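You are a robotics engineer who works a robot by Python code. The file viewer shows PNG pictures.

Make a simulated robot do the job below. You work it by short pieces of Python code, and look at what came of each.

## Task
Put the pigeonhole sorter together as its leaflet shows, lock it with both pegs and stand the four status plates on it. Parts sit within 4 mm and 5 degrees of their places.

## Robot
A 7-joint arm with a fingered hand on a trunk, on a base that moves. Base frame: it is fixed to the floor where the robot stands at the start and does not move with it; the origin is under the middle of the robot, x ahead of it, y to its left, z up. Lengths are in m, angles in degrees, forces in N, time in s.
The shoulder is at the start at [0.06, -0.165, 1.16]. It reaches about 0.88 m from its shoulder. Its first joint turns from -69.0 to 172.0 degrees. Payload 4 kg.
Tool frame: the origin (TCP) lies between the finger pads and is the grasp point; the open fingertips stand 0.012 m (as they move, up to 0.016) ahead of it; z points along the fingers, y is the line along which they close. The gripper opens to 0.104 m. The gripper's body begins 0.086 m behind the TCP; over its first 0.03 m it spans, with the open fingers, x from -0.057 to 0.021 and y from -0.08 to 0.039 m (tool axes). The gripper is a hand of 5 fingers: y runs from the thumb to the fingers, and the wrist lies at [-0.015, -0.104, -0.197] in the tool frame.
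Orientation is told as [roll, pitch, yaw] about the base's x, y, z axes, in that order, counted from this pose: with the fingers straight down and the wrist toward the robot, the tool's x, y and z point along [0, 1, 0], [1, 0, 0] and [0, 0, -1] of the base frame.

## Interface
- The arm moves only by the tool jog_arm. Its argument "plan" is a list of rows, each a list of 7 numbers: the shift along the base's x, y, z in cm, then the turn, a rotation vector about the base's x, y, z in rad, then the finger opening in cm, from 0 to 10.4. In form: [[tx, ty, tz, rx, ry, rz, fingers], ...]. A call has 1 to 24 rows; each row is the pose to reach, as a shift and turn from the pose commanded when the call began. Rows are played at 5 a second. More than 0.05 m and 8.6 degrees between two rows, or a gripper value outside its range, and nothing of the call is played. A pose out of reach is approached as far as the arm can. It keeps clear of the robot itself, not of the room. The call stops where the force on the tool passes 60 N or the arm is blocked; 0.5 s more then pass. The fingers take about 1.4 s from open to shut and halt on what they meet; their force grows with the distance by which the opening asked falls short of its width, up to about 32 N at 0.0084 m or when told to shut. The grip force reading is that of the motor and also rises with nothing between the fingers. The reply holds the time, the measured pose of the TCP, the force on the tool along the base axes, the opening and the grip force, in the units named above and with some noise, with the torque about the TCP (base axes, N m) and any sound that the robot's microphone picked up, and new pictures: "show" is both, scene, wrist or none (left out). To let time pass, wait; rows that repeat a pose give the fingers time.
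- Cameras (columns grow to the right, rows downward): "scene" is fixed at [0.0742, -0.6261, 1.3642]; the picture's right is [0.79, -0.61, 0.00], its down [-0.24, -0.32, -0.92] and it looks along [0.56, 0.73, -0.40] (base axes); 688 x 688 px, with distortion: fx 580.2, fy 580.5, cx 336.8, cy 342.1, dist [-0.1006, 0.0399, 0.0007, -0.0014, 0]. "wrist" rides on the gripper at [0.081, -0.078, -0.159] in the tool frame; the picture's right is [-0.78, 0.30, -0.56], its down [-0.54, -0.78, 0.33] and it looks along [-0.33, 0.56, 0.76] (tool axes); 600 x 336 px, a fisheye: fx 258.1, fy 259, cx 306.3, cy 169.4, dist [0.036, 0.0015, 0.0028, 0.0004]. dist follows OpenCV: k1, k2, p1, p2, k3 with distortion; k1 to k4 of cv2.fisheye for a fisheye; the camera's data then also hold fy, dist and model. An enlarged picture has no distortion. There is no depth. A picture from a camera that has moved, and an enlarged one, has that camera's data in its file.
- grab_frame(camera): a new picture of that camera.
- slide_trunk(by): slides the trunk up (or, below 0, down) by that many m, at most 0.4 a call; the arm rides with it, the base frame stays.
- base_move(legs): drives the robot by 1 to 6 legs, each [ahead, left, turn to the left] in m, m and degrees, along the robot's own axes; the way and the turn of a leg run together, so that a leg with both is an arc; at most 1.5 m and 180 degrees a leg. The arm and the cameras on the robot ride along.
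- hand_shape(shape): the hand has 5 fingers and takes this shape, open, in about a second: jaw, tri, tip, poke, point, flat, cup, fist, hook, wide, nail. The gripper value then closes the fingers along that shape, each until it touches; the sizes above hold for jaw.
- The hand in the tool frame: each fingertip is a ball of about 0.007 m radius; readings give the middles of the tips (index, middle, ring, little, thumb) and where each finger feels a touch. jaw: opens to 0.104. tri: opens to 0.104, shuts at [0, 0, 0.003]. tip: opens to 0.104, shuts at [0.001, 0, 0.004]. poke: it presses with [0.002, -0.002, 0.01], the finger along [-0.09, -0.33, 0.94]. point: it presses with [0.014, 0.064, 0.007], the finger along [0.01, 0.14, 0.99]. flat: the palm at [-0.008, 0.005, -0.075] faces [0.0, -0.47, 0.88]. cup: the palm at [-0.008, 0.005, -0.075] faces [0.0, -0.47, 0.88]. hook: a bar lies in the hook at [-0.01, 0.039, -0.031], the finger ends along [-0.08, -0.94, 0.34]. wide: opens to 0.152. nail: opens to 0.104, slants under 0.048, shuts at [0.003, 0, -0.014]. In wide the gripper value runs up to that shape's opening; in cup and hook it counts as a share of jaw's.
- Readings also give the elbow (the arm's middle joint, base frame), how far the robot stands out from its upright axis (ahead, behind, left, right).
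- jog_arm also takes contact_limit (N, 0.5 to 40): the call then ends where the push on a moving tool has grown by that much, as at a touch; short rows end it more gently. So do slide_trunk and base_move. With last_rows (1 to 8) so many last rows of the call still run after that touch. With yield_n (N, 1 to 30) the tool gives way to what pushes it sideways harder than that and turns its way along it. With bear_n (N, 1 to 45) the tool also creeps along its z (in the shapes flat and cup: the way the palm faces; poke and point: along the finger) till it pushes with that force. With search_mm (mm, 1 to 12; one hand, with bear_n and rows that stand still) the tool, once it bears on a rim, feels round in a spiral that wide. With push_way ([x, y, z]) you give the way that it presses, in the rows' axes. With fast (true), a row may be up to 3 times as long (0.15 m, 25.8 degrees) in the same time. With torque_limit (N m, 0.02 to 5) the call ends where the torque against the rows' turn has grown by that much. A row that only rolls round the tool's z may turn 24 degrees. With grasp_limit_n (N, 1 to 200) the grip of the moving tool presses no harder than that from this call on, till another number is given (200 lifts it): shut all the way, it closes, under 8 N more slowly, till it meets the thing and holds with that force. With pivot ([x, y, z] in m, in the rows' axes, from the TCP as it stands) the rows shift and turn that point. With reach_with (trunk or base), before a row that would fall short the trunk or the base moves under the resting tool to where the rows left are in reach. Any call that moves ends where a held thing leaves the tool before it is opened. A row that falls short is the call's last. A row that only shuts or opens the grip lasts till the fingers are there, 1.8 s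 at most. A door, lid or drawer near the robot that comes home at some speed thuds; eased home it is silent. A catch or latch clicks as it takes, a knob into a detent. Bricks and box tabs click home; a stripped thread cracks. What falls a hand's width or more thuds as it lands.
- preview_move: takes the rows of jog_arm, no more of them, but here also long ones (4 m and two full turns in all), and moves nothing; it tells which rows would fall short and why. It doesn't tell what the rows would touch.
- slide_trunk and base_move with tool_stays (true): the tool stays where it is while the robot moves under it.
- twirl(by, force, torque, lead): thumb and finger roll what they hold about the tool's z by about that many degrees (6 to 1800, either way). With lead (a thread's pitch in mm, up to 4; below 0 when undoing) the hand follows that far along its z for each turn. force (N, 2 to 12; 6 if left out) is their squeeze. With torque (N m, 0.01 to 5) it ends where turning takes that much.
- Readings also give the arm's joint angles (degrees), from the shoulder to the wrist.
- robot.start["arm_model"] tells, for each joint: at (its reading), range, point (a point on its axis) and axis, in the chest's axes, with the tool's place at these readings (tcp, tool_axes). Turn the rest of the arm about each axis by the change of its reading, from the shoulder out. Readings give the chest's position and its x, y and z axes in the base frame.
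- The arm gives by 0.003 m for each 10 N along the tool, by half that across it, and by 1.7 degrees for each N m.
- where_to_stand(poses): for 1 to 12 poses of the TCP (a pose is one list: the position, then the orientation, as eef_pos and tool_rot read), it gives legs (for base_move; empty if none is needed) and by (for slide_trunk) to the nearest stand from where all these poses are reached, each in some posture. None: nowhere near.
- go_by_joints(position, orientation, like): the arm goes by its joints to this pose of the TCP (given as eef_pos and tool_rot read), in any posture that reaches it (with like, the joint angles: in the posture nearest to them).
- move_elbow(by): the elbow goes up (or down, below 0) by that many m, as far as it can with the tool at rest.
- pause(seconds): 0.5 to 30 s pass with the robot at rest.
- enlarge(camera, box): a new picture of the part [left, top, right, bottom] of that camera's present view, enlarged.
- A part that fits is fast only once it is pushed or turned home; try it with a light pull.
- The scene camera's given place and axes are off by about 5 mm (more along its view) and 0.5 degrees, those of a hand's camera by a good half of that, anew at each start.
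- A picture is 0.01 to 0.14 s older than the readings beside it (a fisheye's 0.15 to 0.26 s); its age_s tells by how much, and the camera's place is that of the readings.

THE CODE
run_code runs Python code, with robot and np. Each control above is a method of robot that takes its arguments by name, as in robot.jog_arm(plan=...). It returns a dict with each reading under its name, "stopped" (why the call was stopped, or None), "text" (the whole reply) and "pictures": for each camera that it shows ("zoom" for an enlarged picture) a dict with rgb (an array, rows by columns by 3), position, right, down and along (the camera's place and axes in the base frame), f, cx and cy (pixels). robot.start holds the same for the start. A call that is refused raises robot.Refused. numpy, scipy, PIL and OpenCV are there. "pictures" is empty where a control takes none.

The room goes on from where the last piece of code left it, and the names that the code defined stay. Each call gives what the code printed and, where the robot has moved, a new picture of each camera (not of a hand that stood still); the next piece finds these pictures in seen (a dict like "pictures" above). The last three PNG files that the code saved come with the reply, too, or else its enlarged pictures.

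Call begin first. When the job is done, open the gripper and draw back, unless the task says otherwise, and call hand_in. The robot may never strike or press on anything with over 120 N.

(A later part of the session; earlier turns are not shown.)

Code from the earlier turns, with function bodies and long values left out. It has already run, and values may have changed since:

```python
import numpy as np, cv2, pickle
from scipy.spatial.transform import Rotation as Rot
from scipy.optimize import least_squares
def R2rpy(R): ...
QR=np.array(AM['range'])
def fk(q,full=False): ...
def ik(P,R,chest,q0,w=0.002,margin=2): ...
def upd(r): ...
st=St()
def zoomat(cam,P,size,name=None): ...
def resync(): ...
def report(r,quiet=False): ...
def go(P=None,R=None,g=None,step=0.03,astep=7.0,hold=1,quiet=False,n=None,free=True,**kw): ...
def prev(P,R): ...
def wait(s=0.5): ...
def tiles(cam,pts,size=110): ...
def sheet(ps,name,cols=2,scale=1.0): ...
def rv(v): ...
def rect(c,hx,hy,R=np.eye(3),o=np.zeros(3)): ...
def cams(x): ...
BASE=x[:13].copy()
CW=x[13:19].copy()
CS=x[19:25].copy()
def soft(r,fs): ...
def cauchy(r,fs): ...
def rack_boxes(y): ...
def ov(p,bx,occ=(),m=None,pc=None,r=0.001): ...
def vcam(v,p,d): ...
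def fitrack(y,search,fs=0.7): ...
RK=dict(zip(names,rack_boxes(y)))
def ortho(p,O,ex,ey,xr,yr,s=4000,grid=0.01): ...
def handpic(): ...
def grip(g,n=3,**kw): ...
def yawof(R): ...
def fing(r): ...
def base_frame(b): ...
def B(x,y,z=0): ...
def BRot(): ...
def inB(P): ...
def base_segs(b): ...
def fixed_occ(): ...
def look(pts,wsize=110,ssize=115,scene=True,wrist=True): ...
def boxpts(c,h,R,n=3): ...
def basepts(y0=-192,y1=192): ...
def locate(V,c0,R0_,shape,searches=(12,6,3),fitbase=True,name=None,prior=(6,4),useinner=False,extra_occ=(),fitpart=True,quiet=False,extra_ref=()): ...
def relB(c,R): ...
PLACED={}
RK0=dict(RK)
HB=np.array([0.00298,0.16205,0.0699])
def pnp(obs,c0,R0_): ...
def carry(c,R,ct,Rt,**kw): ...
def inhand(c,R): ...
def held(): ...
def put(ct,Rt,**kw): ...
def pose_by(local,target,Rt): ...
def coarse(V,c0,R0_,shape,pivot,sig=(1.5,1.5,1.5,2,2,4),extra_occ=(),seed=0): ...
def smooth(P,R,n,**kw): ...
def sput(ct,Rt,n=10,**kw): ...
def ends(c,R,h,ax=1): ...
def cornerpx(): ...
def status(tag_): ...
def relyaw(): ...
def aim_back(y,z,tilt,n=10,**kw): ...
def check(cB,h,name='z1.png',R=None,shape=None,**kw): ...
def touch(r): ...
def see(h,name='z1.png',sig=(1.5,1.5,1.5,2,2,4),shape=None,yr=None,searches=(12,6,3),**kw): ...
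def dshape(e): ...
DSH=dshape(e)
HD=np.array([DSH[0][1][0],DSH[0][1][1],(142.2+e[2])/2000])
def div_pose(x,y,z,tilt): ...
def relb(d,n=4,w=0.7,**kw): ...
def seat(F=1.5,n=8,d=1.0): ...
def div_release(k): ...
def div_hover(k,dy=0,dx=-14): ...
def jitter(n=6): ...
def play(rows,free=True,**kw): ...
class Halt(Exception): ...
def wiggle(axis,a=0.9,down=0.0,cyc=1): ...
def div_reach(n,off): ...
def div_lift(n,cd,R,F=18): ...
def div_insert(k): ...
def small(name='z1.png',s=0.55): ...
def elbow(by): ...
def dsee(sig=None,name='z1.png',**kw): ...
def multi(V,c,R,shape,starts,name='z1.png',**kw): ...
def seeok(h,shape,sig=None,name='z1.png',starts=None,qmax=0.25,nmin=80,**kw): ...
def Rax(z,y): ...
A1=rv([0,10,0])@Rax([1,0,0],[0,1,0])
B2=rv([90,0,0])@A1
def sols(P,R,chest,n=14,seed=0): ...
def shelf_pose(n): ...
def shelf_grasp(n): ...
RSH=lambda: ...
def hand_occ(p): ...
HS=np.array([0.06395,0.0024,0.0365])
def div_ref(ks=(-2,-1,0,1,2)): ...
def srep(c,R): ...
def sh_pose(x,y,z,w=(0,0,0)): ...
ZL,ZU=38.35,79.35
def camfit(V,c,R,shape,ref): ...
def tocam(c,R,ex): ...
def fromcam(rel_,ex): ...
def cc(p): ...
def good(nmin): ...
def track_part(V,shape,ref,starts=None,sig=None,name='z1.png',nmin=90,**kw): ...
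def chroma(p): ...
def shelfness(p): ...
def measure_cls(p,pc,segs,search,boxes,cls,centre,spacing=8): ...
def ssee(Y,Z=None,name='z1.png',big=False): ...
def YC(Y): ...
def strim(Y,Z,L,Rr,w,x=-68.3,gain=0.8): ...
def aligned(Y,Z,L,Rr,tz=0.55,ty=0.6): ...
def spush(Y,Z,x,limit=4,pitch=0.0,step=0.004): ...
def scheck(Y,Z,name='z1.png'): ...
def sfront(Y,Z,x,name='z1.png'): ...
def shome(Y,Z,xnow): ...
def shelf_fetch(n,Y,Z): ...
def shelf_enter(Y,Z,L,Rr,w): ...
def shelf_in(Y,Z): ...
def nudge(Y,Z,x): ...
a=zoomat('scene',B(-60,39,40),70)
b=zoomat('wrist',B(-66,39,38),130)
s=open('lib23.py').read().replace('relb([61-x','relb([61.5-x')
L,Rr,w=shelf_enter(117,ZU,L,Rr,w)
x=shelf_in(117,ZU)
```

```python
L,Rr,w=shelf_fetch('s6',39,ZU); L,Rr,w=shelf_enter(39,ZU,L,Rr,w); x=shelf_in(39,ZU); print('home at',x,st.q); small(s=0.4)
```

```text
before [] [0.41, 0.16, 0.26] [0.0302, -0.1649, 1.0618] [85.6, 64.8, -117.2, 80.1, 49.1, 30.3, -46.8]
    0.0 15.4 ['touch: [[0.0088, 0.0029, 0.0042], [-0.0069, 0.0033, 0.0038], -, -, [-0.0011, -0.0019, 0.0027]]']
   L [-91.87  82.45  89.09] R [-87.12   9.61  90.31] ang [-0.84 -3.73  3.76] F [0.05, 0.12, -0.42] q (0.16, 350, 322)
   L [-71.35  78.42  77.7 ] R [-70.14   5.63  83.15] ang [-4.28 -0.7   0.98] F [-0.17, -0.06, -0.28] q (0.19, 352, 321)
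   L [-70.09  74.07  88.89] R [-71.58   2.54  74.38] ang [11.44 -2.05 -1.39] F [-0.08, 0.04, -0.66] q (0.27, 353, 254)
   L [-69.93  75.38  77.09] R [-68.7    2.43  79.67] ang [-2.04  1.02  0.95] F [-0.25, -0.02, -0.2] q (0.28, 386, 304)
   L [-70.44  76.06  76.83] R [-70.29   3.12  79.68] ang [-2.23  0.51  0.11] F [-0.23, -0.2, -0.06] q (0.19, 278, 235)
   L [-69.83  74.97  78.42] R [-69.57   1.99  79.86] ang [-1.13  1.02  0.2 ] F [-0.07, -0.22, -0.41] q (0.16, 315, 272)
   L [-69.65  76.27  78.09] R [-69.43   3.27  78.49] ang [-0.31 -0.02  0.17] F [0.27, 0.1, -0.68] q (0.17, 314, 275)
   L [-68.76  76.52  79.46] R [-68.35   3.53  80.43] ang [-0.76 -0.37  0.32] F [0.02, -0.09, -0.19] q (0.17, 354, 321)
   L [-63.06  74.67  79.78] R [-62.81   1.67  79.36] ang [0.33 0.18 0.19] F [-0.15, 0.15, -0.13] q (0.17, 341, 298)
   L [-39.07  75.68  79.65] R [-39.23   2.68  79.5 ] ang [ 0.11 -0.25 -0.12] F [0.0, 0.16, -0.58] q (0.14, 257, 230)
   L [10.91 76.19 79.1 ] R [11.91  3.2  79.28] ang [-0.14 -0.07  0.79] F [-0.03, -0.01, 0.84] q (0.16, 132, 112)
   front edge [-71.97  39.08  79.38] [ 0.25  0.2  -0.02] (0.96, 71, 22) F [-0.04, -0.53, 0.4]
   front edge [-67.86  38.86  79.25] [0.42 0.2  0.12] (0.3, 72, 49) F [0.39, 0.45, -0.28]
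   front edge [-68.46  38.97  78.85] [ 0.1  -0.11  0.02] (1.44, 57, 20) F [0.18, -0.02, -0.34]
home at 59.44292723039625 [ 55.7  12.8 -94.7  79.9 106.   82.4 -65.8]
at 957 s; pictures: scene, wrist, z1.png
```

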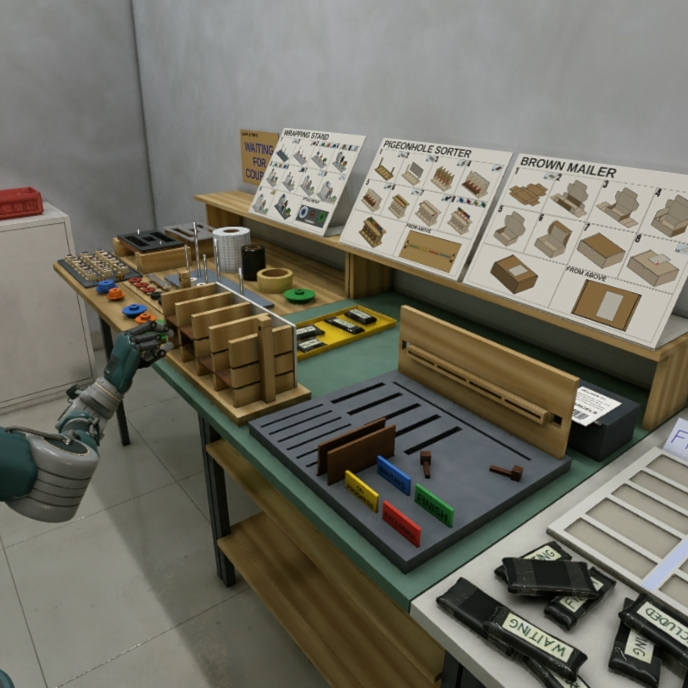

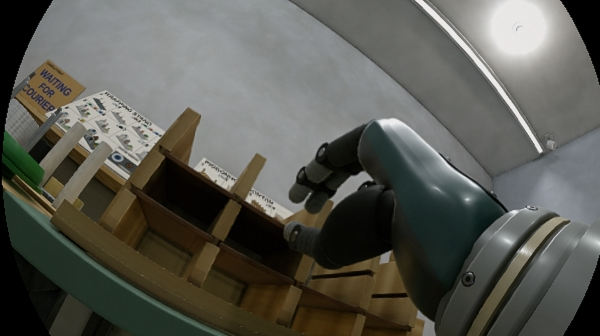

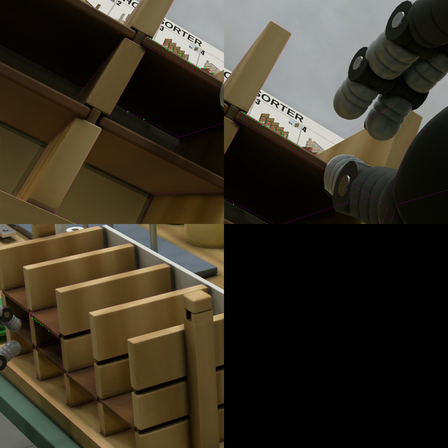

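```python
L,Rr,w=shelf_fetch('s7',-39,ZU); L,Rr,w=shelf_enter(-39,ZU,L,Rr,w); x=shelf_in(-39,ZU); print('home at',x,st.q); small(s=0.4)
```

```text
before ['touch: [-, -, -, -, [-0.0001, -0.0297, -0.0104]]'] [-0.73, 0.4, -0.1] [0.0322, -0.1639, 1.0727] [83.6, 64.7, -116.9, 74.5, 44.0, 34.7, -41.3]
    0.0 15.7 ['touch: [[0.0084, 0.0016, 0.0042], [-0.0078, 0.0017, 0.0046], -, -, [0.0002, -0.0028, 0.0032]]']
   L [-91.69   5.05  89.51] R [-88.96 -67.86  87.03] ang [ 1.99 -2.42  2.1 ] F [0.08, 0.02, -0.33] q (0.21, 342, 312)
   L [-70.8   -1.57  75.27] R [-70.26 -74.53  77.81] ang [-2.    0.93  0.41] F [-0.12, 0.0, -0.4] q (0.16, 367, 311)
   L [-69.02  -2.44  76.23] R [-68.3  -75.34  80.03] ang [-2.98  0.89  0.54] F [-0.46, 0.19, -0.47] q (0.14, 394, 349)
   L [-70.14  -2.16  79.73] R [-70.23 -75.16  79.67] ang [ 0.05  0.9  -0.07] F [0.03, -0.11, -0.52] q (0.17, 347, 303)
   L [-63.25  -2.49  79.96] R [-63.71 -75.48  79.19] ang [ 0.6   1.06 -0.35] F [-0.24, 0.05, -0.77] q (0.17, 331, 274)
   L [-39.88  -2.02  78.69] R [-39.22 -75.01  78.68] ang [0.   0.33 0.52] F [-0.06, 0.41, -0.23] q (0.18, 244, 207)
   L [ 8.61 -2.13 78.69] R [  8.78 -75.13  79.31] ang [-0.49  0.82  0.13] F [-0.3, 0.44, -1.17] q (0.29, 123, 78)
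   front edge [-72.06 -38.66  79.9 ] [-0.28  0.27 -0.24] (0.45, 62, 32) F [0.31, 0.06, -0.82]
   front edge [-67.43 -38.96  79.88] [-0.05  0.26 -0.04] (0.27, 44, 29) F [-0.07, -0.47, -0.96]
   front edge [-66.8  -38.9   79.33] [-0.11 -0.01 -0.09] (0.13, 76, 66) F [0.23, 0.11, 0.07]
home at 61.09524355166435 [ 57.   22.4 -98.2  82.9 103.5  86.5 -54.5]
at 1013 s; pictures: scene, wrist, z1.png
```

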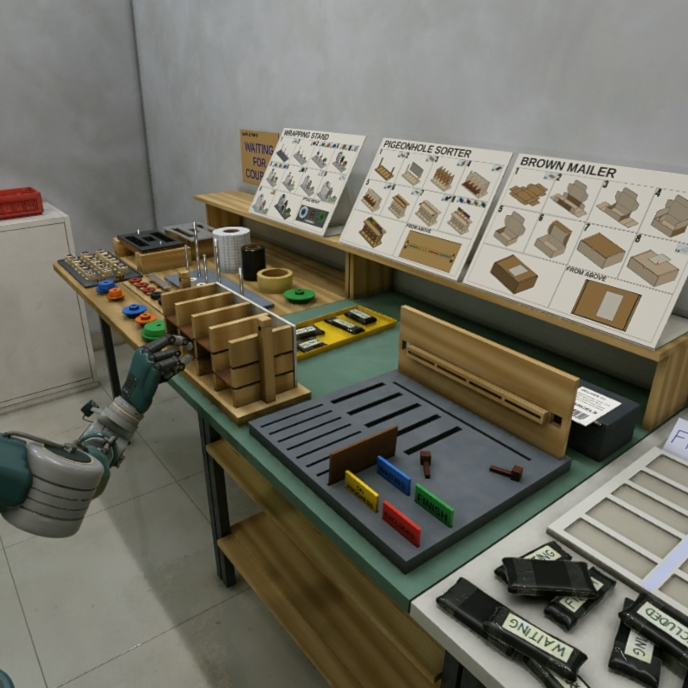

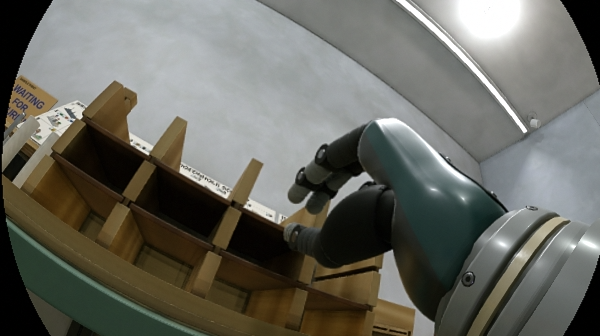

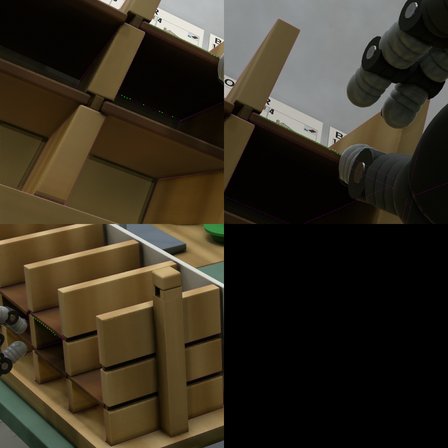

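```python
def shelf_grasp(n):
    cs,R=shelf_pose(n); Ry=rv([0,0,yawof(R)])
    return cs+Ry@[-HS[0]+0.008,0,0.012],Ry@A1,Ry
L,Rr,w=shelf_fetch('s8',-117,ZU); L,Rr,w=shelf_enter(-117,ZU,L,Rr,w); x=shelf_in(-117,ZU); print('home at',x,st.q); small(s=0.4)
```

```text
before [] [0.02, -0.11, -0.2] [0.032, -0.1669, 1.0782] [89.5, 65.0, -123.9, 71.5, 43.4, 39.1, -37.4]
    0.0025 15.6 ['touch: [[0.0076, 0.0016, 0.0037], [-0.0097, 0.0033, 0.0032], -, -, [0.0001, -0.0027, 0.0015]]']
   L [-92.46 -77.04  84.98] R [ -92.   -149.88   89.74] ang [-3.74 -1.95  0.43] F [0.01, 0.3, -0.78] q (0.1, 280, 267)
   L [-70.73 -80.63  78.58] R [ -71.   -153.62   79.21] ang [-0.49  0.08 -0.21] F [0.28, -0.28, -0.42] q (0.15, 342, 315)
   L [-68.03 -79.48  79.84] R [ -68.36 -152.47   79.89] ang [-0.04 -0.14 -0.26] F [-0.23, 0.16, -0.15] q (0.16, 344, 312)
   L [-63.78 -79.81  79.89] R [ -64.33 -152.81   79.88] ang [ 0.01 -0.17 -0.43] F [-0.14, 0.18, -0.31] q (0.11, 329, 300)
   L [-39.61 -81.06  79.95] R [ -39.69 -154.06   80.  ] ang [-0.03 -0.06 -0.06] F [0.05, 0.15, -0.22] q (0.14, 248, 228)
   L [ 13.34 -81.17  79.91] R [  13.38 -154.17   79.91] ang [-0.   -0.54  0.03] F [-0.17, 0.21, 0.39] q (0.09, 133, 118)
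   front edge [ -73.62 -117.12   79.52] [0.03 0.04 0.08] (0.04, 62, 59) F [-1.84, 1.33, 3.47]
   front edge [ -65.49 -117.01   79.96] [-0.05  0.33  0.02] (0.06, 24, 23) F [-2.13, 1.15, 2.71]
   front edge [ -68.86 -117.1    79.13] [ 0.08 -0.11  0.06] (0.11, 78, 58) F [-0.07, -0.2, -0.24]
home at 59.043902796930524 [ 58.9  36.1 -98.9  91.1 102.9  84.2 -45.7]
at 1065 s; pictures: scene, wrist, z1.png
```

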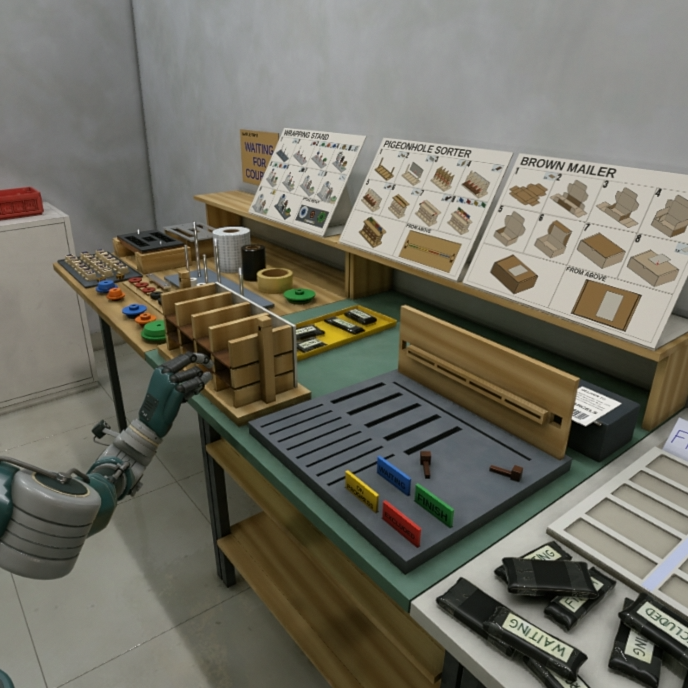

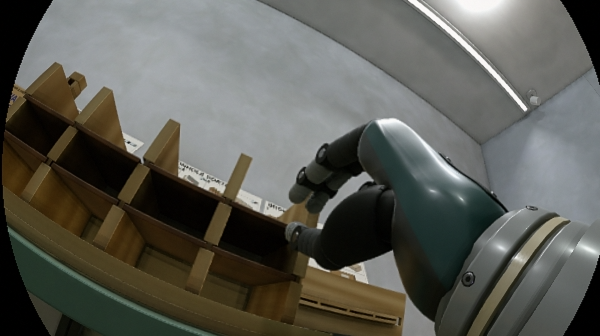

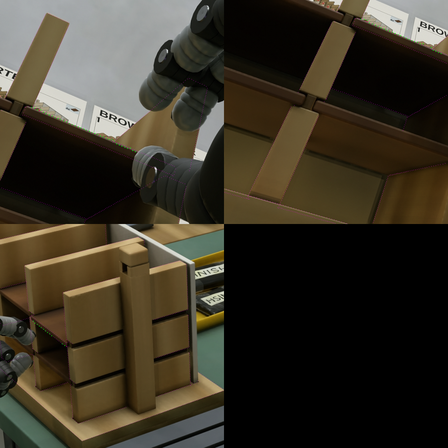

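```python
go([0.33,0.30,0.88],step=0.02,quiet=True); wait(0.5)
def basecheck():
    V=[tiles('scene',basepts(),115)]
    locate(V,np.array([3.,3.,5.]),np.eye(3),[((0,0,0),(.01,.01,.01))],searches=(7,3),quiet=True); print('scene cam offset on base',locate.x[6:].round(2))
basecheck()
ims=[]; ex,ey,ez=BRot().T
for Z in (ZU,ZL):
    for Y in (117,39,-39,-117):
        p=zoomat('scene',B(-66.5,Y+25,Z),40)
        ims.append(ortho(p,B(-66.5,Y+25,Z+2.0),ex,-ey,(-0.012,0.012),(-0.016,0.016),s=10000,grid=0.004))
sheet(ims,'z2.png',cols=4)
XS={}
for Z in (ZU,ZL):
    for Y in (117,39,-39,-117): XS[Y,Z]=sfront(Y,Z,60.5,name=None)
PB=PLACED.pop('back'); c,R=check((65.2,0,58.8),HB,name=None); PLACED['back']=PB
```

```text
scene cam offset on base [-0.09 -0.05  0.06 -0.    0.   -0.  ]
   front edge [-67.19 117.05  79.22] [ 0.27 -0.06  0.04] (0.44, 70, 38) F [0.14, 0.56, -0.47]
   front edge [-67.4   39.    79.35] [0. 0. 0.] (9, 0, 0) F [0.14, 0.56, -0.47]
   front edge [-66.58 -38.71  79.16] [-0.02 -0.09 -0.13] (0.5, 42, 25) F [0.14, 0.56, -0.47]
   front edge [ -67.4  -117.     79.35] [0. 0. 0.] (9, 0, 0) F [0.14, 0.56, -0.47]
   front edge [-67.74 117.13  38.13] [ 0.01  0.01 -0.07] (0.05, 41, 40) F [0.14, 0.56, -0.47]
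   front edge [-65.99  39.06  38.27] [ 0.04  0.   -0.04] (0.07, 59, 58) F [0.14, 0.56, -0.47]
   front edge [-66.44 -38.99  38.34] [0.03 0.05 0.  ] (0.1, 22, 22) F [0.14, 0.56, -0.47]
   front edge [ -66.87 -116.97   38.36] [ 0.01 -0.01 -0.02] (0.12, 24, 22) F [0.14, 0.56, -0.47]
  fit [('wrist', 46, 0.11, 119, 0.11), ('scene', 86, 0.1, 138, 0.07)] sd [0.5  0.86 0.32 0.06 0.17 0.08] cams [ 0.07 -0.52  0.19 -0.1   0.07  0.14 -0.07  0.   -0.09 -0.    0.   -0.01]
  placed (array([65.16, -0.65, 58.88]), array([-0.01,  0.06, -0.1 ])) top 129.68
at 1068 s; pictures: scene, wrist, z2.png
```

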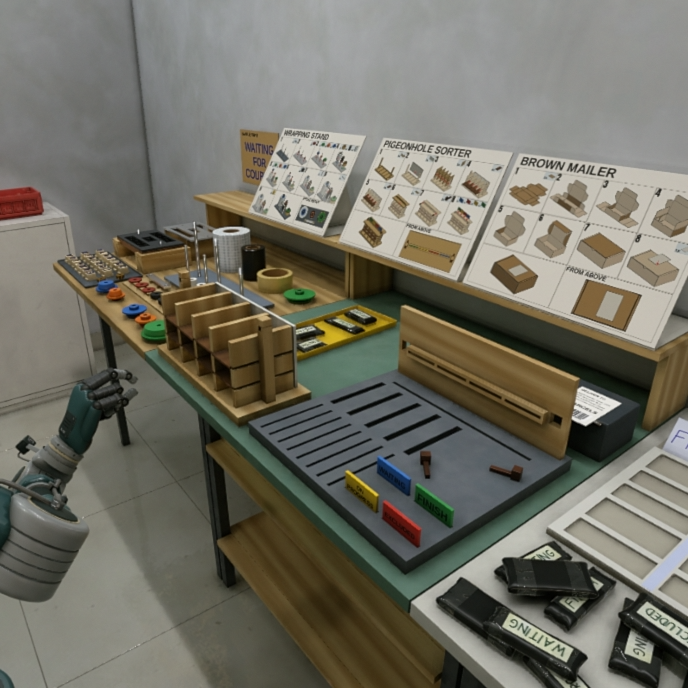

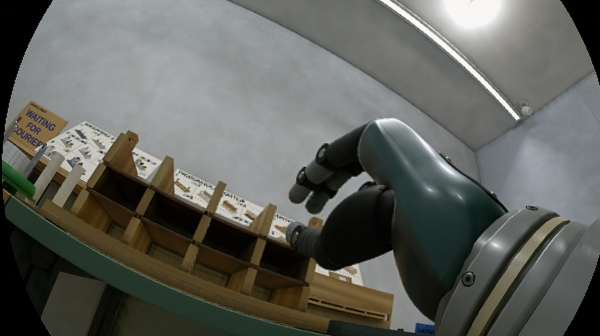

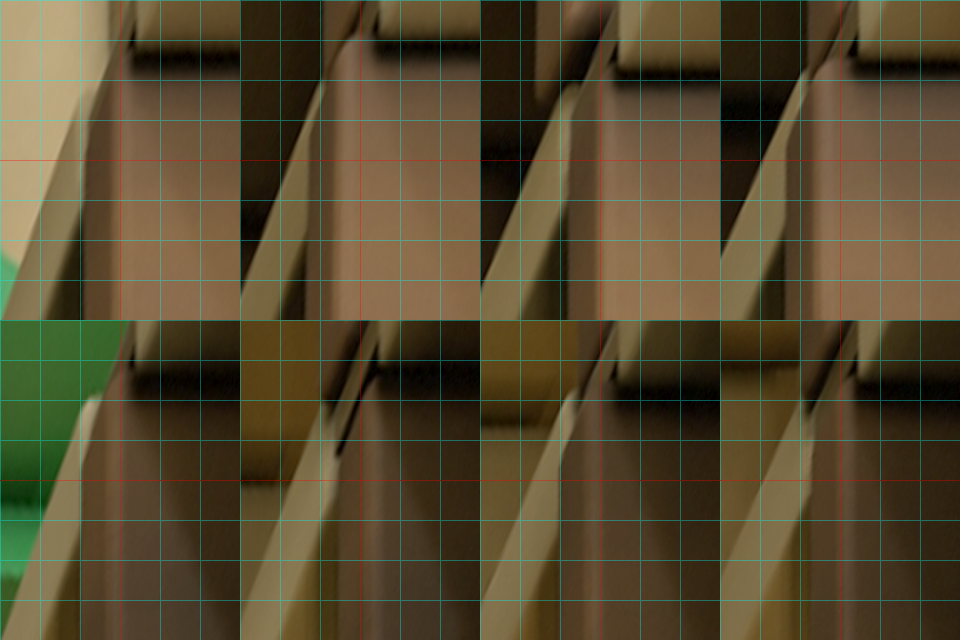

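```python
def nudge1(Y,Z,tgt):
    Rn=BRot()@rv([0,0,-10])@B2; st.g=0.016; tip=np.array([0,-0.0158,0.003])
    def at(X): return B(X-7,Y,Z)-Rn@tip
    go(at(-105),Rn,step=0.02,quiet=True); go(at(-85),Rn,step=0.006,hold=2,quiet=True); go(at(-77),Rn,step=0.003,quiet=True)
    relb([tgt+77,0,0],n=6); print('F',st.r['mean force'],touch(st.r)); relb([-40,0,0],n=5)
def fronts(which):
    ims=[]
    for Y,Z in which:
        p=zoomat('scene',B(-66.5,Y+25,Z),40); ims.append(ortho(p,B(-66.5,Y+25,Z+2.0),ex,-ey,(-0.012,0.012),(-0.016,0.016),s=10000,grid=0.004))
    sheet(ims,'z2.png',cols=4)
nudge1(39,ZU,-68.5); nudge1(-117,ZU,-68.5); go([0.33,0.30,0.88],step=0.02,quiet=True); wait(0.5)
fronts([(Y,ZU) for Y in(117,39,-39,-117)])
```

```text
F [-0.61, 0.12, -0.07] []
F [0.01, 0.1, -0.09] []
at 1088 s; pictures: scene, wrist, z2.png
```

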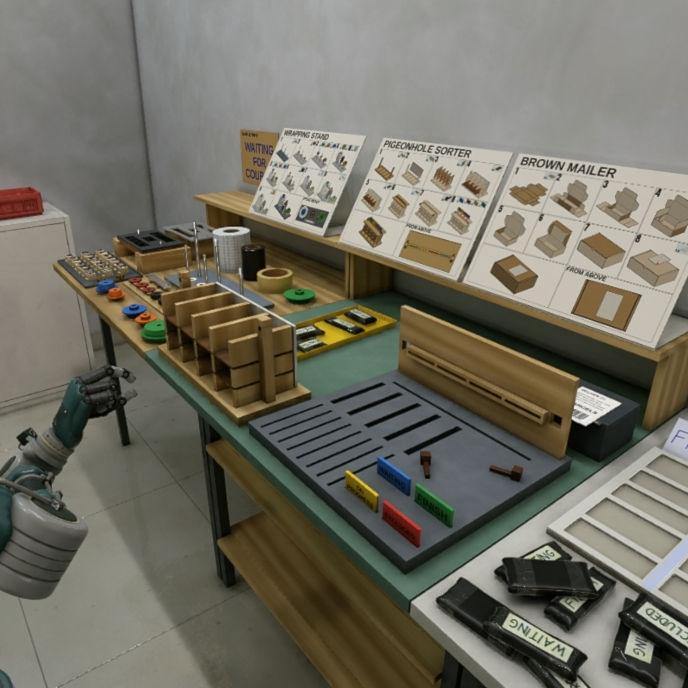

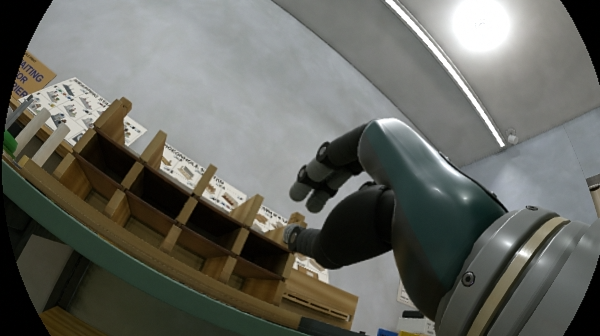

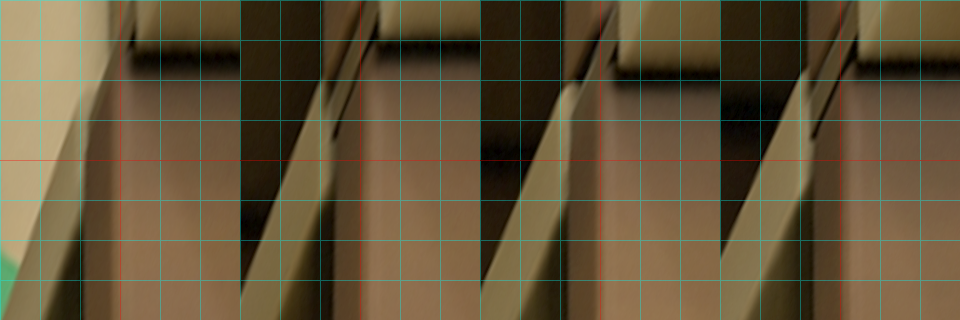

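```python
c,h,R=RK['top']; Rt_=R.copy(); top_z=c[2]+h[2]; CT=c+R@[0,0,h[2]-0.079]; print(CT,h,yawof(R))
O=CT-R[:,0]*h[0]
ims=[]
p=zoomat('scene',O-R[:,1]*0.165,70); ims.append(ortho(p,O-R[:,1]*0.17,-R[:,1],-R[:,2],(-0.035,0.03),(-0.03,0.03),s=8000,grid=0.005))
for d in (0.012,):
    ims.append(ortho(p,O-R[:,1]*0.17-R[:,0]*d,-R[:,1],-R[:,2],(-0.035,0.03),(-0.03,0.03),s=8000,grid=0.005))
sheet(ims,'z1.png'); z=zoomat('scene',O-R[:,1]*0.02,200,'z2.png'); z3=zoomat('scene',O-R[:,1]*0.15,50,'z3.png')
```

```text
[ 0.8221 -0.0594  0.8898] (np.float64(0.006237780247852125), np.float64(0.19215773680258796), np.float64(0.07465784062671421)) -1.1940618915585925
at 1088 s; pictures: z1.png, z2.png, z3.png
```

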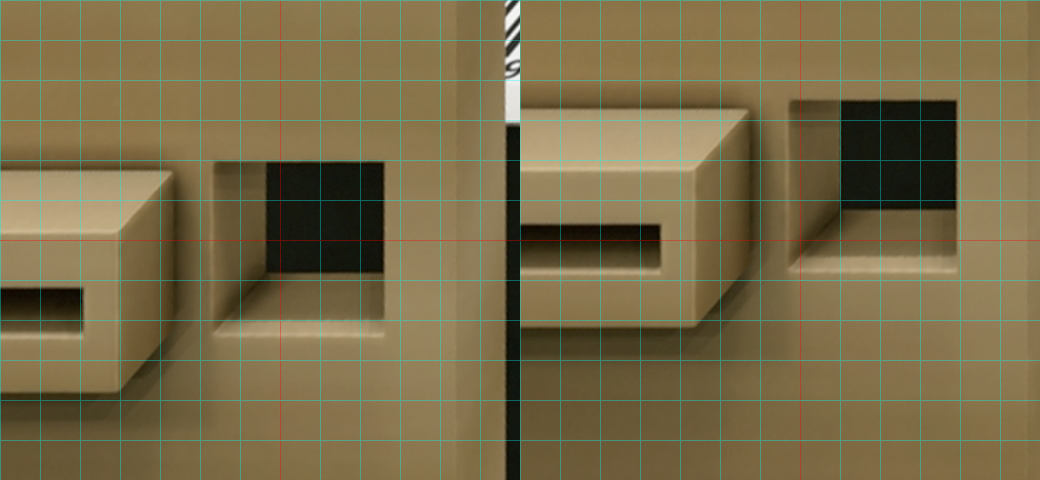

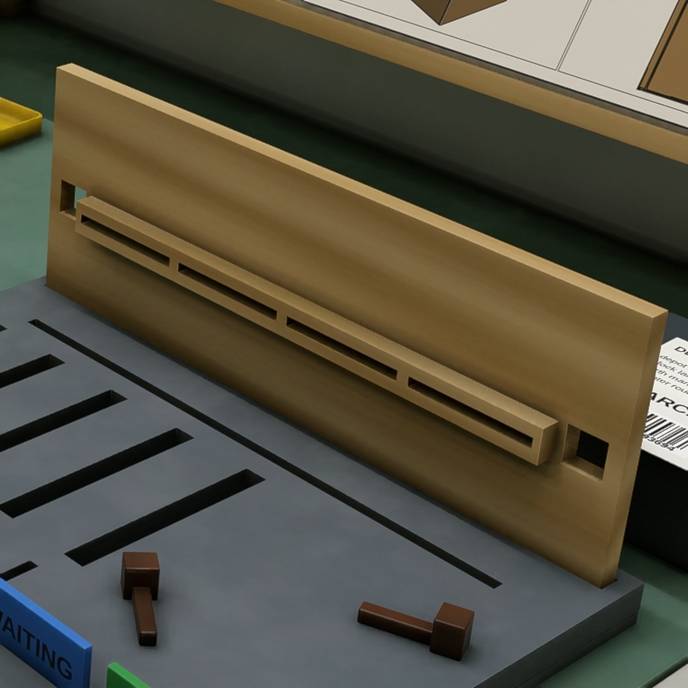

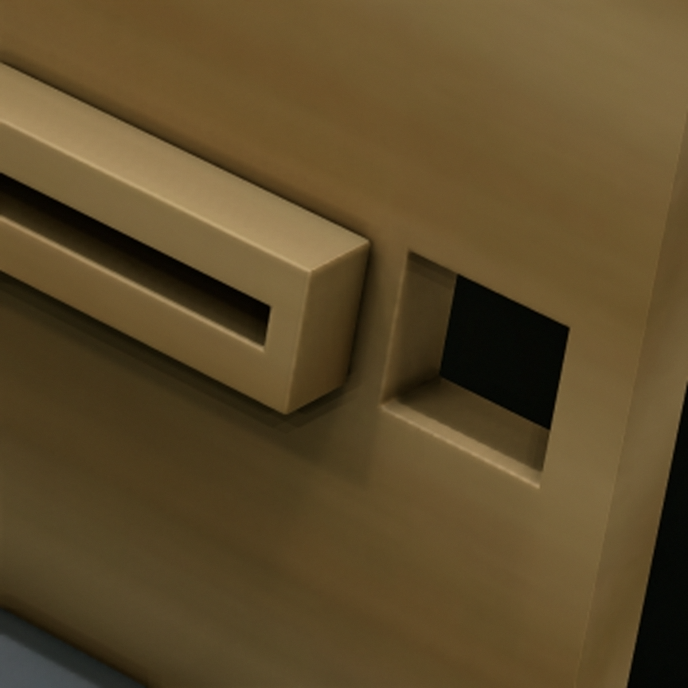

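```python
RB1=Rax([1,0,0],[0,0,-1]); R180=rv([0,90,0])@RB1; print(R2rpy(R180))
poses=[([0.808,-0.059,0.889],RB1),([0.74,-0.059,1.03],RB1),([0.70,0.10,1.08],rv([0,45,0])@RB1),([0.551,0.367,1.06],R180),([0.551,0.367,0.97],R180)]
def chain(chest,q0):
    q=np.array(q0,float); out=[]
    for P,R in poses:
        for it in range(2): q,e=ik(np.array(P),R,np.array(chest),q,w=0.003,margin=10)
        out.append((q.copy(),e,fk(q,True)[2][3]+chest))
    return out
for chest in [(0.05,0.1,1.3),(0.12,0.1,1.3),(0.12,0.2,1.3),(0.12,0.1,1.2),(0.12,0.2,1.4),(0.15,0.1,1.38)]:
    print(chest)
    for q,e,el in chain(np.array(chest),[80,30,-100,90,60,-60,-80]): print('   ',q.round(0),round(e,3),el.round(2))
```

```text
[  0.   0. 180.]
(0.05, 0.1, 1.3)
    [  67.   26. -108.   61.   11.  -32.  -83.] 0.0 [ 0.4  -0.2   1.17]
    [  82.   43. -108.   98.   21.  -51.  -90.] 0.0 [ 0.37 -0.28  1.26]
    [  87.   16.  -86.   73.   79.  -88. -124.] 0.0 [ 0.44 -0.14  1.28]
    [  86.  -13.  -90.   48.  118.  -85. -119.] 0.389 [0.43 0.03 1.28]
    [  76.  -13.  -90.   47.  109.  -80. -122.] 0.42 [0.43 0.03 1.22]
(0.12, 0.1, 1.3)
    [  66.   35. -109.   80.    3.  -43.  -77.] 0.0 [ 0.44 -0.24  1.18]
    [  80.   49. -108.  112.   15.  -60.  -86.] 0.0 [ 0.41 -0.31  1.25]
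    [  86.   22.  -86.   91.   79.  -90. -111.] 0.0 [ 0.5  -0.18  1.28]
    [  85.  -13.  -90.   57.  120.  -88. -110.] 0.254 [0.5  0.03 1.27]
    [  75.  -13.  -90.   55.  109.  -84. -113.] 0.281 [0.49 0.03 1.21]
(0.12, 0.2, 1.3)
    [  62.   46. -102.   79.    1.  -32.  -82.] 0.0 [ 0.4  -0.2   1.18]
    [  76.   64. -103.  111.   16.  -46.  -95.] 0.0 [ 0.34 -0.26  1.25]
    [  88.   37.  -88.   98.   81.  -87. -119.] 0.0 [ 0.46 -0.15  1.29]
    [  82.   -7.  -85.   60.  114. -105. -108.] 0.0 [0.51 0.1  1.25]
    [  74.   -9.  -90.   55.  109. -100. -115.] 0.0 [0.5  0.11 1.21]
(0.12, 0.1, 1.2)
    [  77.   41. -108.   94.   15.  -49.  -86.] 0.0 [ 0.44 -0.27  1.13]
    [  92.   53. -105.  119.   30.  -64.  -94.] 0.0 [ 0.4  -0.32  1.2 ]
    [  97.   22.  -84.   89.   89.  -95. -113.] 0.0 [ 0.5  -0.17  1.24]
    [  98.  -13.  -90.   56.  132.  -91. -108.] 0.259 [0.5  0.03 1.24]
    [  87.  -13.  -90.   57.  121.  -88. -109.] 0.253 [0.5  0.03 1.18]
(0.12, 0.2, 1.4)
    [ 49.  35. -95.  57. -17. -23. -70.] 0.0 [ 0.4  -0.14  1.21]
    [  61.   57. -100.   99.   -0.  -42.  -85.] 0.0 [ 0.35 -0.24  1.3 ]
    [  74.   36.  -87.   95.   70.  -81. -120.] 0.0 [ 0.45 -0.15  1.32]
    [  68.   -9.  -79.   54.   97. -105. -115.] 0.0 [0.49 0.11 1.28]
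    [  64.  -13.  -90.   41.   99.  -96. -125.] 0.011 [0.47 0.13 1.26]
(0.15, 0.1, 1.38)
    [  57.   31. -110.   72.   -9.  -42.  -66.] 0.0 [ 0.46 -0.22  1.21]
    [  70.   47. -111.  109.    2.  -59.  -77.] 0.0 [ 0.44 -0.3   1.29]
    [  78.   24.  -89.   96.   71.  -85. -107.] 0.0 [ 0.52 -0.18  1.31]
    [  75.  -13.  -90.   59.  110.  -85. -109.] 0.229 [0.52 0.03 1.29]
    [  64.  -13.  -90.   55.  100.  -80. -114.] 0.281 [0.5  0.03 1.24]
at 1088 s; pictures: none, as the robot has not moved
```

```python
def chain2(bx,by,hd,z,q0,ps):
    q=np.array(q0,float); out=[]; H=rv([0,0,hd]); o=np.array([bx,by,z])
    for P,R in ps:
        Pl=H.T@(np.array(P)-o); Rl=H.T@R
        def f(q):
            p,r=fk(q); m=np.maximum(0,25-np.minimum(q-QR[:,0],QR[:,1]-q))
            el=fk(q,True)[2][3][2]+z
            return np.r_[(p-Pl)*30,Rot.from_matrix(r@Rl.T).as_rotvec()*3,0.002*m,0.002*np.radians(q-qq),0.5*max(0,1.2-el)]
        qq=q.copy(); s=least_squares(f,np.clip(q,QR[:,0]+1,QR[:,1]-1),bounds=(QR[:,0],QR[:,1]),max_nfev=40); q=s.x
        out.append((q.copy(),np.linalg.norm(s.fun[:6]),np.minimum(q-QR[:,0],QR[:,1]-q).min(),H@fk(q,True)[2][3]+o))
    return out
res=[]
for bx,by,hd,z in [(0.14,0.3,0,1.3),(0.14,0.25,0,1.38),(0.12,0.1,25,1.3),(0.12,0.1,40,1.3),(0.12,0.2,25,1.3),(0.12,0.15,25,1.38),(0.12,0.05,40,1.3),(0.12,0.15,40,1.3),(0.12,0.2,40,1.38)]:
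    o=chain2(bx,by,hd,z,[70,35,-108,80,5,-43,-80],poses); print((bx,by,hd,z),[(round(e,2),round(m)) for q,e,m,el in o],o[0][0].round(0),o[0][3].round(2),o[-1][0].round(0),o[-1][3].round(2))
```

```text
(0.14, 0.3, 0, 1.3) [(np.float64(0.0), 39), (np.float64(0.0), 36), (np.float64(0.0), 36), (np.float64(0.0), 25), (np.float64(0.0), 30)] [  65.   55. -108.   76.   -9.  -21.  -71.] [ 0.39 -0.13  1.2 ] [  87.    8. -110.   79.  126.  -85. -117.] [0.54 0.11 1.28]
(0.14, 0.25, 0, 1.38) [(np.float64(0.0), 41), (np.float64(0.0), 41), (np.float64(0.0), 37), (np.float64(0.0), 25), (np.float64(0.0), 22)] [  55.   43. -106.   64.  -22.  -24.  -57.] [ 0.41 -0.13  1.23] [  70.   -1.  -98.   63.  109.  -90. -118.] [0.52 0.11 1.26]
(0.12, 0.1, 25, 1.3) [(np.float64(0.0), 35), (np.float64(0.0), 20), (np.float64(0.0), 28), (np.float64(0.0), 25), (np.float64(0.0), 30)] [  63.   65. -112.   94.   -5.  -48.  -60.] [ 0.5  -0.24  1.22] [  84.    8. -105.   59.  129.  -85. -111.] [0.56 0.09 1.26]
(0.12, 0.1, 40, 1.3) [(np.float64(0.0), 32), (np.float64(0.0), 15), (np.float64(0.0), 27), (np.float64(0.0), 25), (np.float64(0.0), 31)] [  58.   81. -115.   99.  -11.  -49.  -47.] [ 0.53 -0.21  1.26] [  78.   32.  -94.   74.  120.  -84. -103.] [0.6  0.07 1.24]
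(0.12, 0.2, 25, 1.3) [(np.float64(0.0), 35), (np.float64(0.0), 24), (np.float64(0.0), 28), (np.float64(0.0), 25), (np.float64(0.0), 31)] [  61.   75. -112.   90.  -14.  -36.  -53.] [ 0.46 -0.18  1.24] [  82.   27. -101.   80.  122.  -84. -107.] [0.58 0.08 1.25]
(0.12, 0.15, 25, 1.38) [(np.float64(0.0), 33), (np.float64(0.0), 30), (np.float64(0.0), 34), (np.float64(0.0), 25), (np.float64(0.0), 30)] [  54.   60. -114.   78.  -18.  -41.  -43.] [ 0.5  -0.17  1.26] [  70.   15.  -94.   62.  113.  -85. -112.] [0.56 0.09 1.27]
(0.12, 0.05, 40, 1.3) [(np.float64(0.0), 33), (np.float64(0.0), 15), (np.float64(0.0), 26), (np.float64(0.0), 25), (np.float64(0.0), 30)] [  60.   76. -114.   99.   -6.  -54.  -51.] [ 0.54 -0.23  1.24] [  80.   23.  -97.   62.  124.  -85. -106.] [0.59 0.08 1.24]
(0.12, 0.15, 40, 1.3) [(np.float64(0.0), 30), (np.float64(0.0), 18), (np.float64(0.0), 24), (np.float64(0.02), 0), (np.float64(0.73), 0)] [  58.   85. -117.   96.  -17.  -44.  -41.] [ 0.51 -0.18  1.27] [ -66.  147.   32.   97.  157.  -47. -126.] [0.59 0.1  1.4 ]
(0.12, 0.2, 40, 1.38) [(np.float64(0.0), 30), (np.float64(0.0), 31), (np.float64(0.0), 26), (np.float64(0.0), 23), (np.float64(0.0), 30)] [  43.   75. -117.   78.  -31.  -42.  -18.] [ 0.53 -0.1   1.3 ] [  58.   45.  -79.   84.  105.  -85. -106.] [0.58 0.08 1.25]
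at 1088 s; pictures: none, as the robot has not moved
```

```python
pickle.dump((BASE,CW,CS,RK,RK0,PLACED,DSH,HD),open('cal.pkl','wb'))
r=upd(robot.slide_trunk(by=1.30-st.chest[2])); resync(); report(r)
A0=Rax([1,0,0],[0,1,0])
print(prev([0.36,0.10,1.10],A0)); go([0.36,0.10,1.10],A0,g=0.034); print(st.r['elbow'])
print(prev([0.38,0.0,1.10],RB1)); go([0.38,0.0,1.10],RB1); print(st.r['elbow'],st.chest)
```

```text
t 1090.8 P [0.3286, 0.3, 1.097] rpy [-129.6, -89.8, 129.1] F [-0.5, -0.1, -0.2] M [-0.01, -0.03, 0.02] w 0.0149 gf 0.1 q [49.1, 29.3, -100.9, 105.6, 98.8, 98.1, -75.4]   
every row is in reach
t 1094.7 P [0.3609, 0.0981, 1.1004] rpy [-90.2, 0.0, 90.1] F [-0.5, -0.3, -0.2] M [0.0, -0.03, 0.03] w 0.0327 gf 0.1 q [85.0, 77.7, -119.6, 119.5, 91.2, 30.7, -108.6]   
[-0.0382, -0.1974, 1.28]
every row is in reach
t 1099.7 P [0.379, 0.0013, 1.0978] rpy [-179.4, 89.9, 0.8] F [1.3, 0.3, -0.1] M [0.01, 0.02, 0.02] w 0.0327 gf 0.0 q [18.8, 69.4, -26.9, 124.7, 30.7, -57.8, -128.1]   
[-0.0687, -0.1768, 1.1802] [-0.1891  0.2948  1.2966]
at 1100 s; pictures: scene, wrist
```

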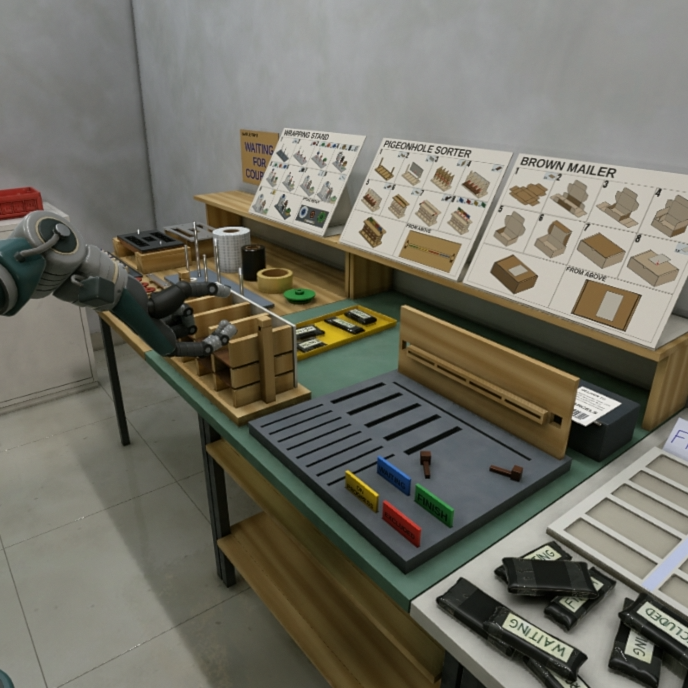

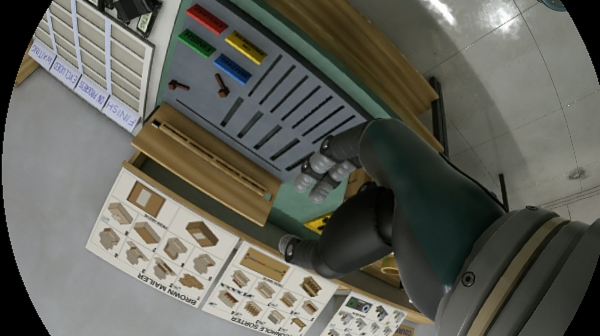

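```python
r=upd(robot.base_move(legs=[[0.33,0.0,0]])); resync(); report(r); print(r['robot x, y, heading'],r['elbow'])
s=open('lib10.py').read()
s=s.replace("cls=None):","cls=None,lines=None):\n    def model_segs(bx,o,_m=globals()['model_segs']):\n        S,K=_m(bx,o,locate.r)\n        if lines is None or bx is extra_ref: return S,K\n        Ls=np.array(lines(part.e) if callable(lines) else lines)@part.R.T+part.c; return np.concatenate([S,Ls]),np.r_[K,np.ones(len(Ls),int)]")
s=s.replace("c=c0+x[:3]/1000; return","c=c0+x[:3]/1000; part.c,part.R,part.e=c,R,x[len(x)-npar:]; return")
s=s.replace("S2,K2=model_segs(extra_ref,ex['position'])","S2,K2=globals()['model_segs'](extra_ref,ex['position'])")
s+="\nlocate.r=0.001\n"
open('lib10.py','w').write(s); exec(s)
# top's frame as assembled: x to the back, z up, origin between the holes at mid thickness
def tdims(e): return np.array([80,80,192.1,6,172.4,10.7,10,156.7,12])+np.r_[e,np.zeros(9-len(e))]
def tshape(e):
    xb,xf,hy,hz,yh,hh,rw,rl,rh=tdims(e)/1000
    return [(((xb-xf)/2,0,0),((xb+xf)/2,hy,hz)),((0,0,hz+rh/2-0.002),(rw,rl,rh/2+0.002))]
def tlines(e):
    xb,xf,hy,hz,yh,hh,rw,rl,rh=tdims(e)/1000
    return rect(np.array([0,yh,hz]),hh,hh)+rect(np.array([0,-yh,hz]),hh,hh)
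RT0=Rt_@rv([0,-90,0]); cT0=CT+[0,0,-0.001]
Pg=cT0+RT0@[0,0,0.006+0.0115]; Rg=RT0@R180
print(Pg,prev(Pg+[-0.12,0,0.05],Rg))
go(Pg+[-0.12,0,0.12],Rg); go(Pg+[-0.10,0,0.03],Rg,step=0.015); wait(0.5); print(st.r['elbow'])
TOPBOX=RK.pop('top')
V=look(boxpts(cT0,(0.08,0.192,0.018),RT0,n=3)); locate.r=0.0004
c,R=locate(V,cT0,RT0,tshape,lines=tlines,npar=9,fitbase=False,searches=(8,4,3),name='z1.png'); e=locate.x[-9:]; print(tdims(e),c,np.degrees(Rot.from_matrix(R@RT0.T).as_rotvec()),locate.q); small(s=0.8)
```

```text
t 1102.7 P [0.7078, 0.0023, 1.0992] rpy [-111.2, 89.8, 68.9] F [1.0, 0.1, -0.5] M [-0.02, 0.03, -0.01] w 0.0327 gf 0.1 q [18.9, 69.3, -26.9, 124.6, 30.9, -57.8, -128.2]   
[0.1347, 0.3002, 0.4] [0.2575, -0.1798, 1.1804]
[ 0.8046 -0.0591  0.8888] every row is in reach
t 1103.9 P [0.6837, -0.0584, 1.0089] rpy [-158.0, 90.0, 21.1] F [0.4, 1.0, -0.3] M [-0.01, 0.0, -0.01] w 0.0327 gf 0.1 q [0.5, 75.5, -25.4, 116.8, 17.5, -38.1, -116.8]   
t 1106.1 P [0.7031, -0.0588, 0.919] rpy [154.1, 89.6, -27.4] F [-0.1, -0.5, -0.5] M [0.0, 0.0, -0.03] w 0.0327 gf 0.0 q [2.4, 60.5, -29.0, 102.4, 9.7, -32.4, -123.2]   
[0.2262, -0.1551, 1.124]
  fit [('wrist', 270, 0.08, 0, 0), ('scene', 307, 0.06, 0, 0)] sd [1.16 0.98 0.95 0.07 0.13 0.11] cams [ 0.37  0.66 -0.13  0.01  0.08  0.12  0.21  0.29 -0.09  0.01 -0.01 -0.01 -0.94  0.   -0.21  0.13 -0.26  0.17 -0.08  0.13 -0.04]
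[ 79.0592  80.0002 191.8906   6.1273 172.1362  10.874    9.923  156.8275  11.9551] [ 0.8213 -0.0601  0.8888] [ 0.0614 -0.0337  0.0496] (0.07, 577, 535)
at 1107 s; pictures: scene, wrist, z1.png
```

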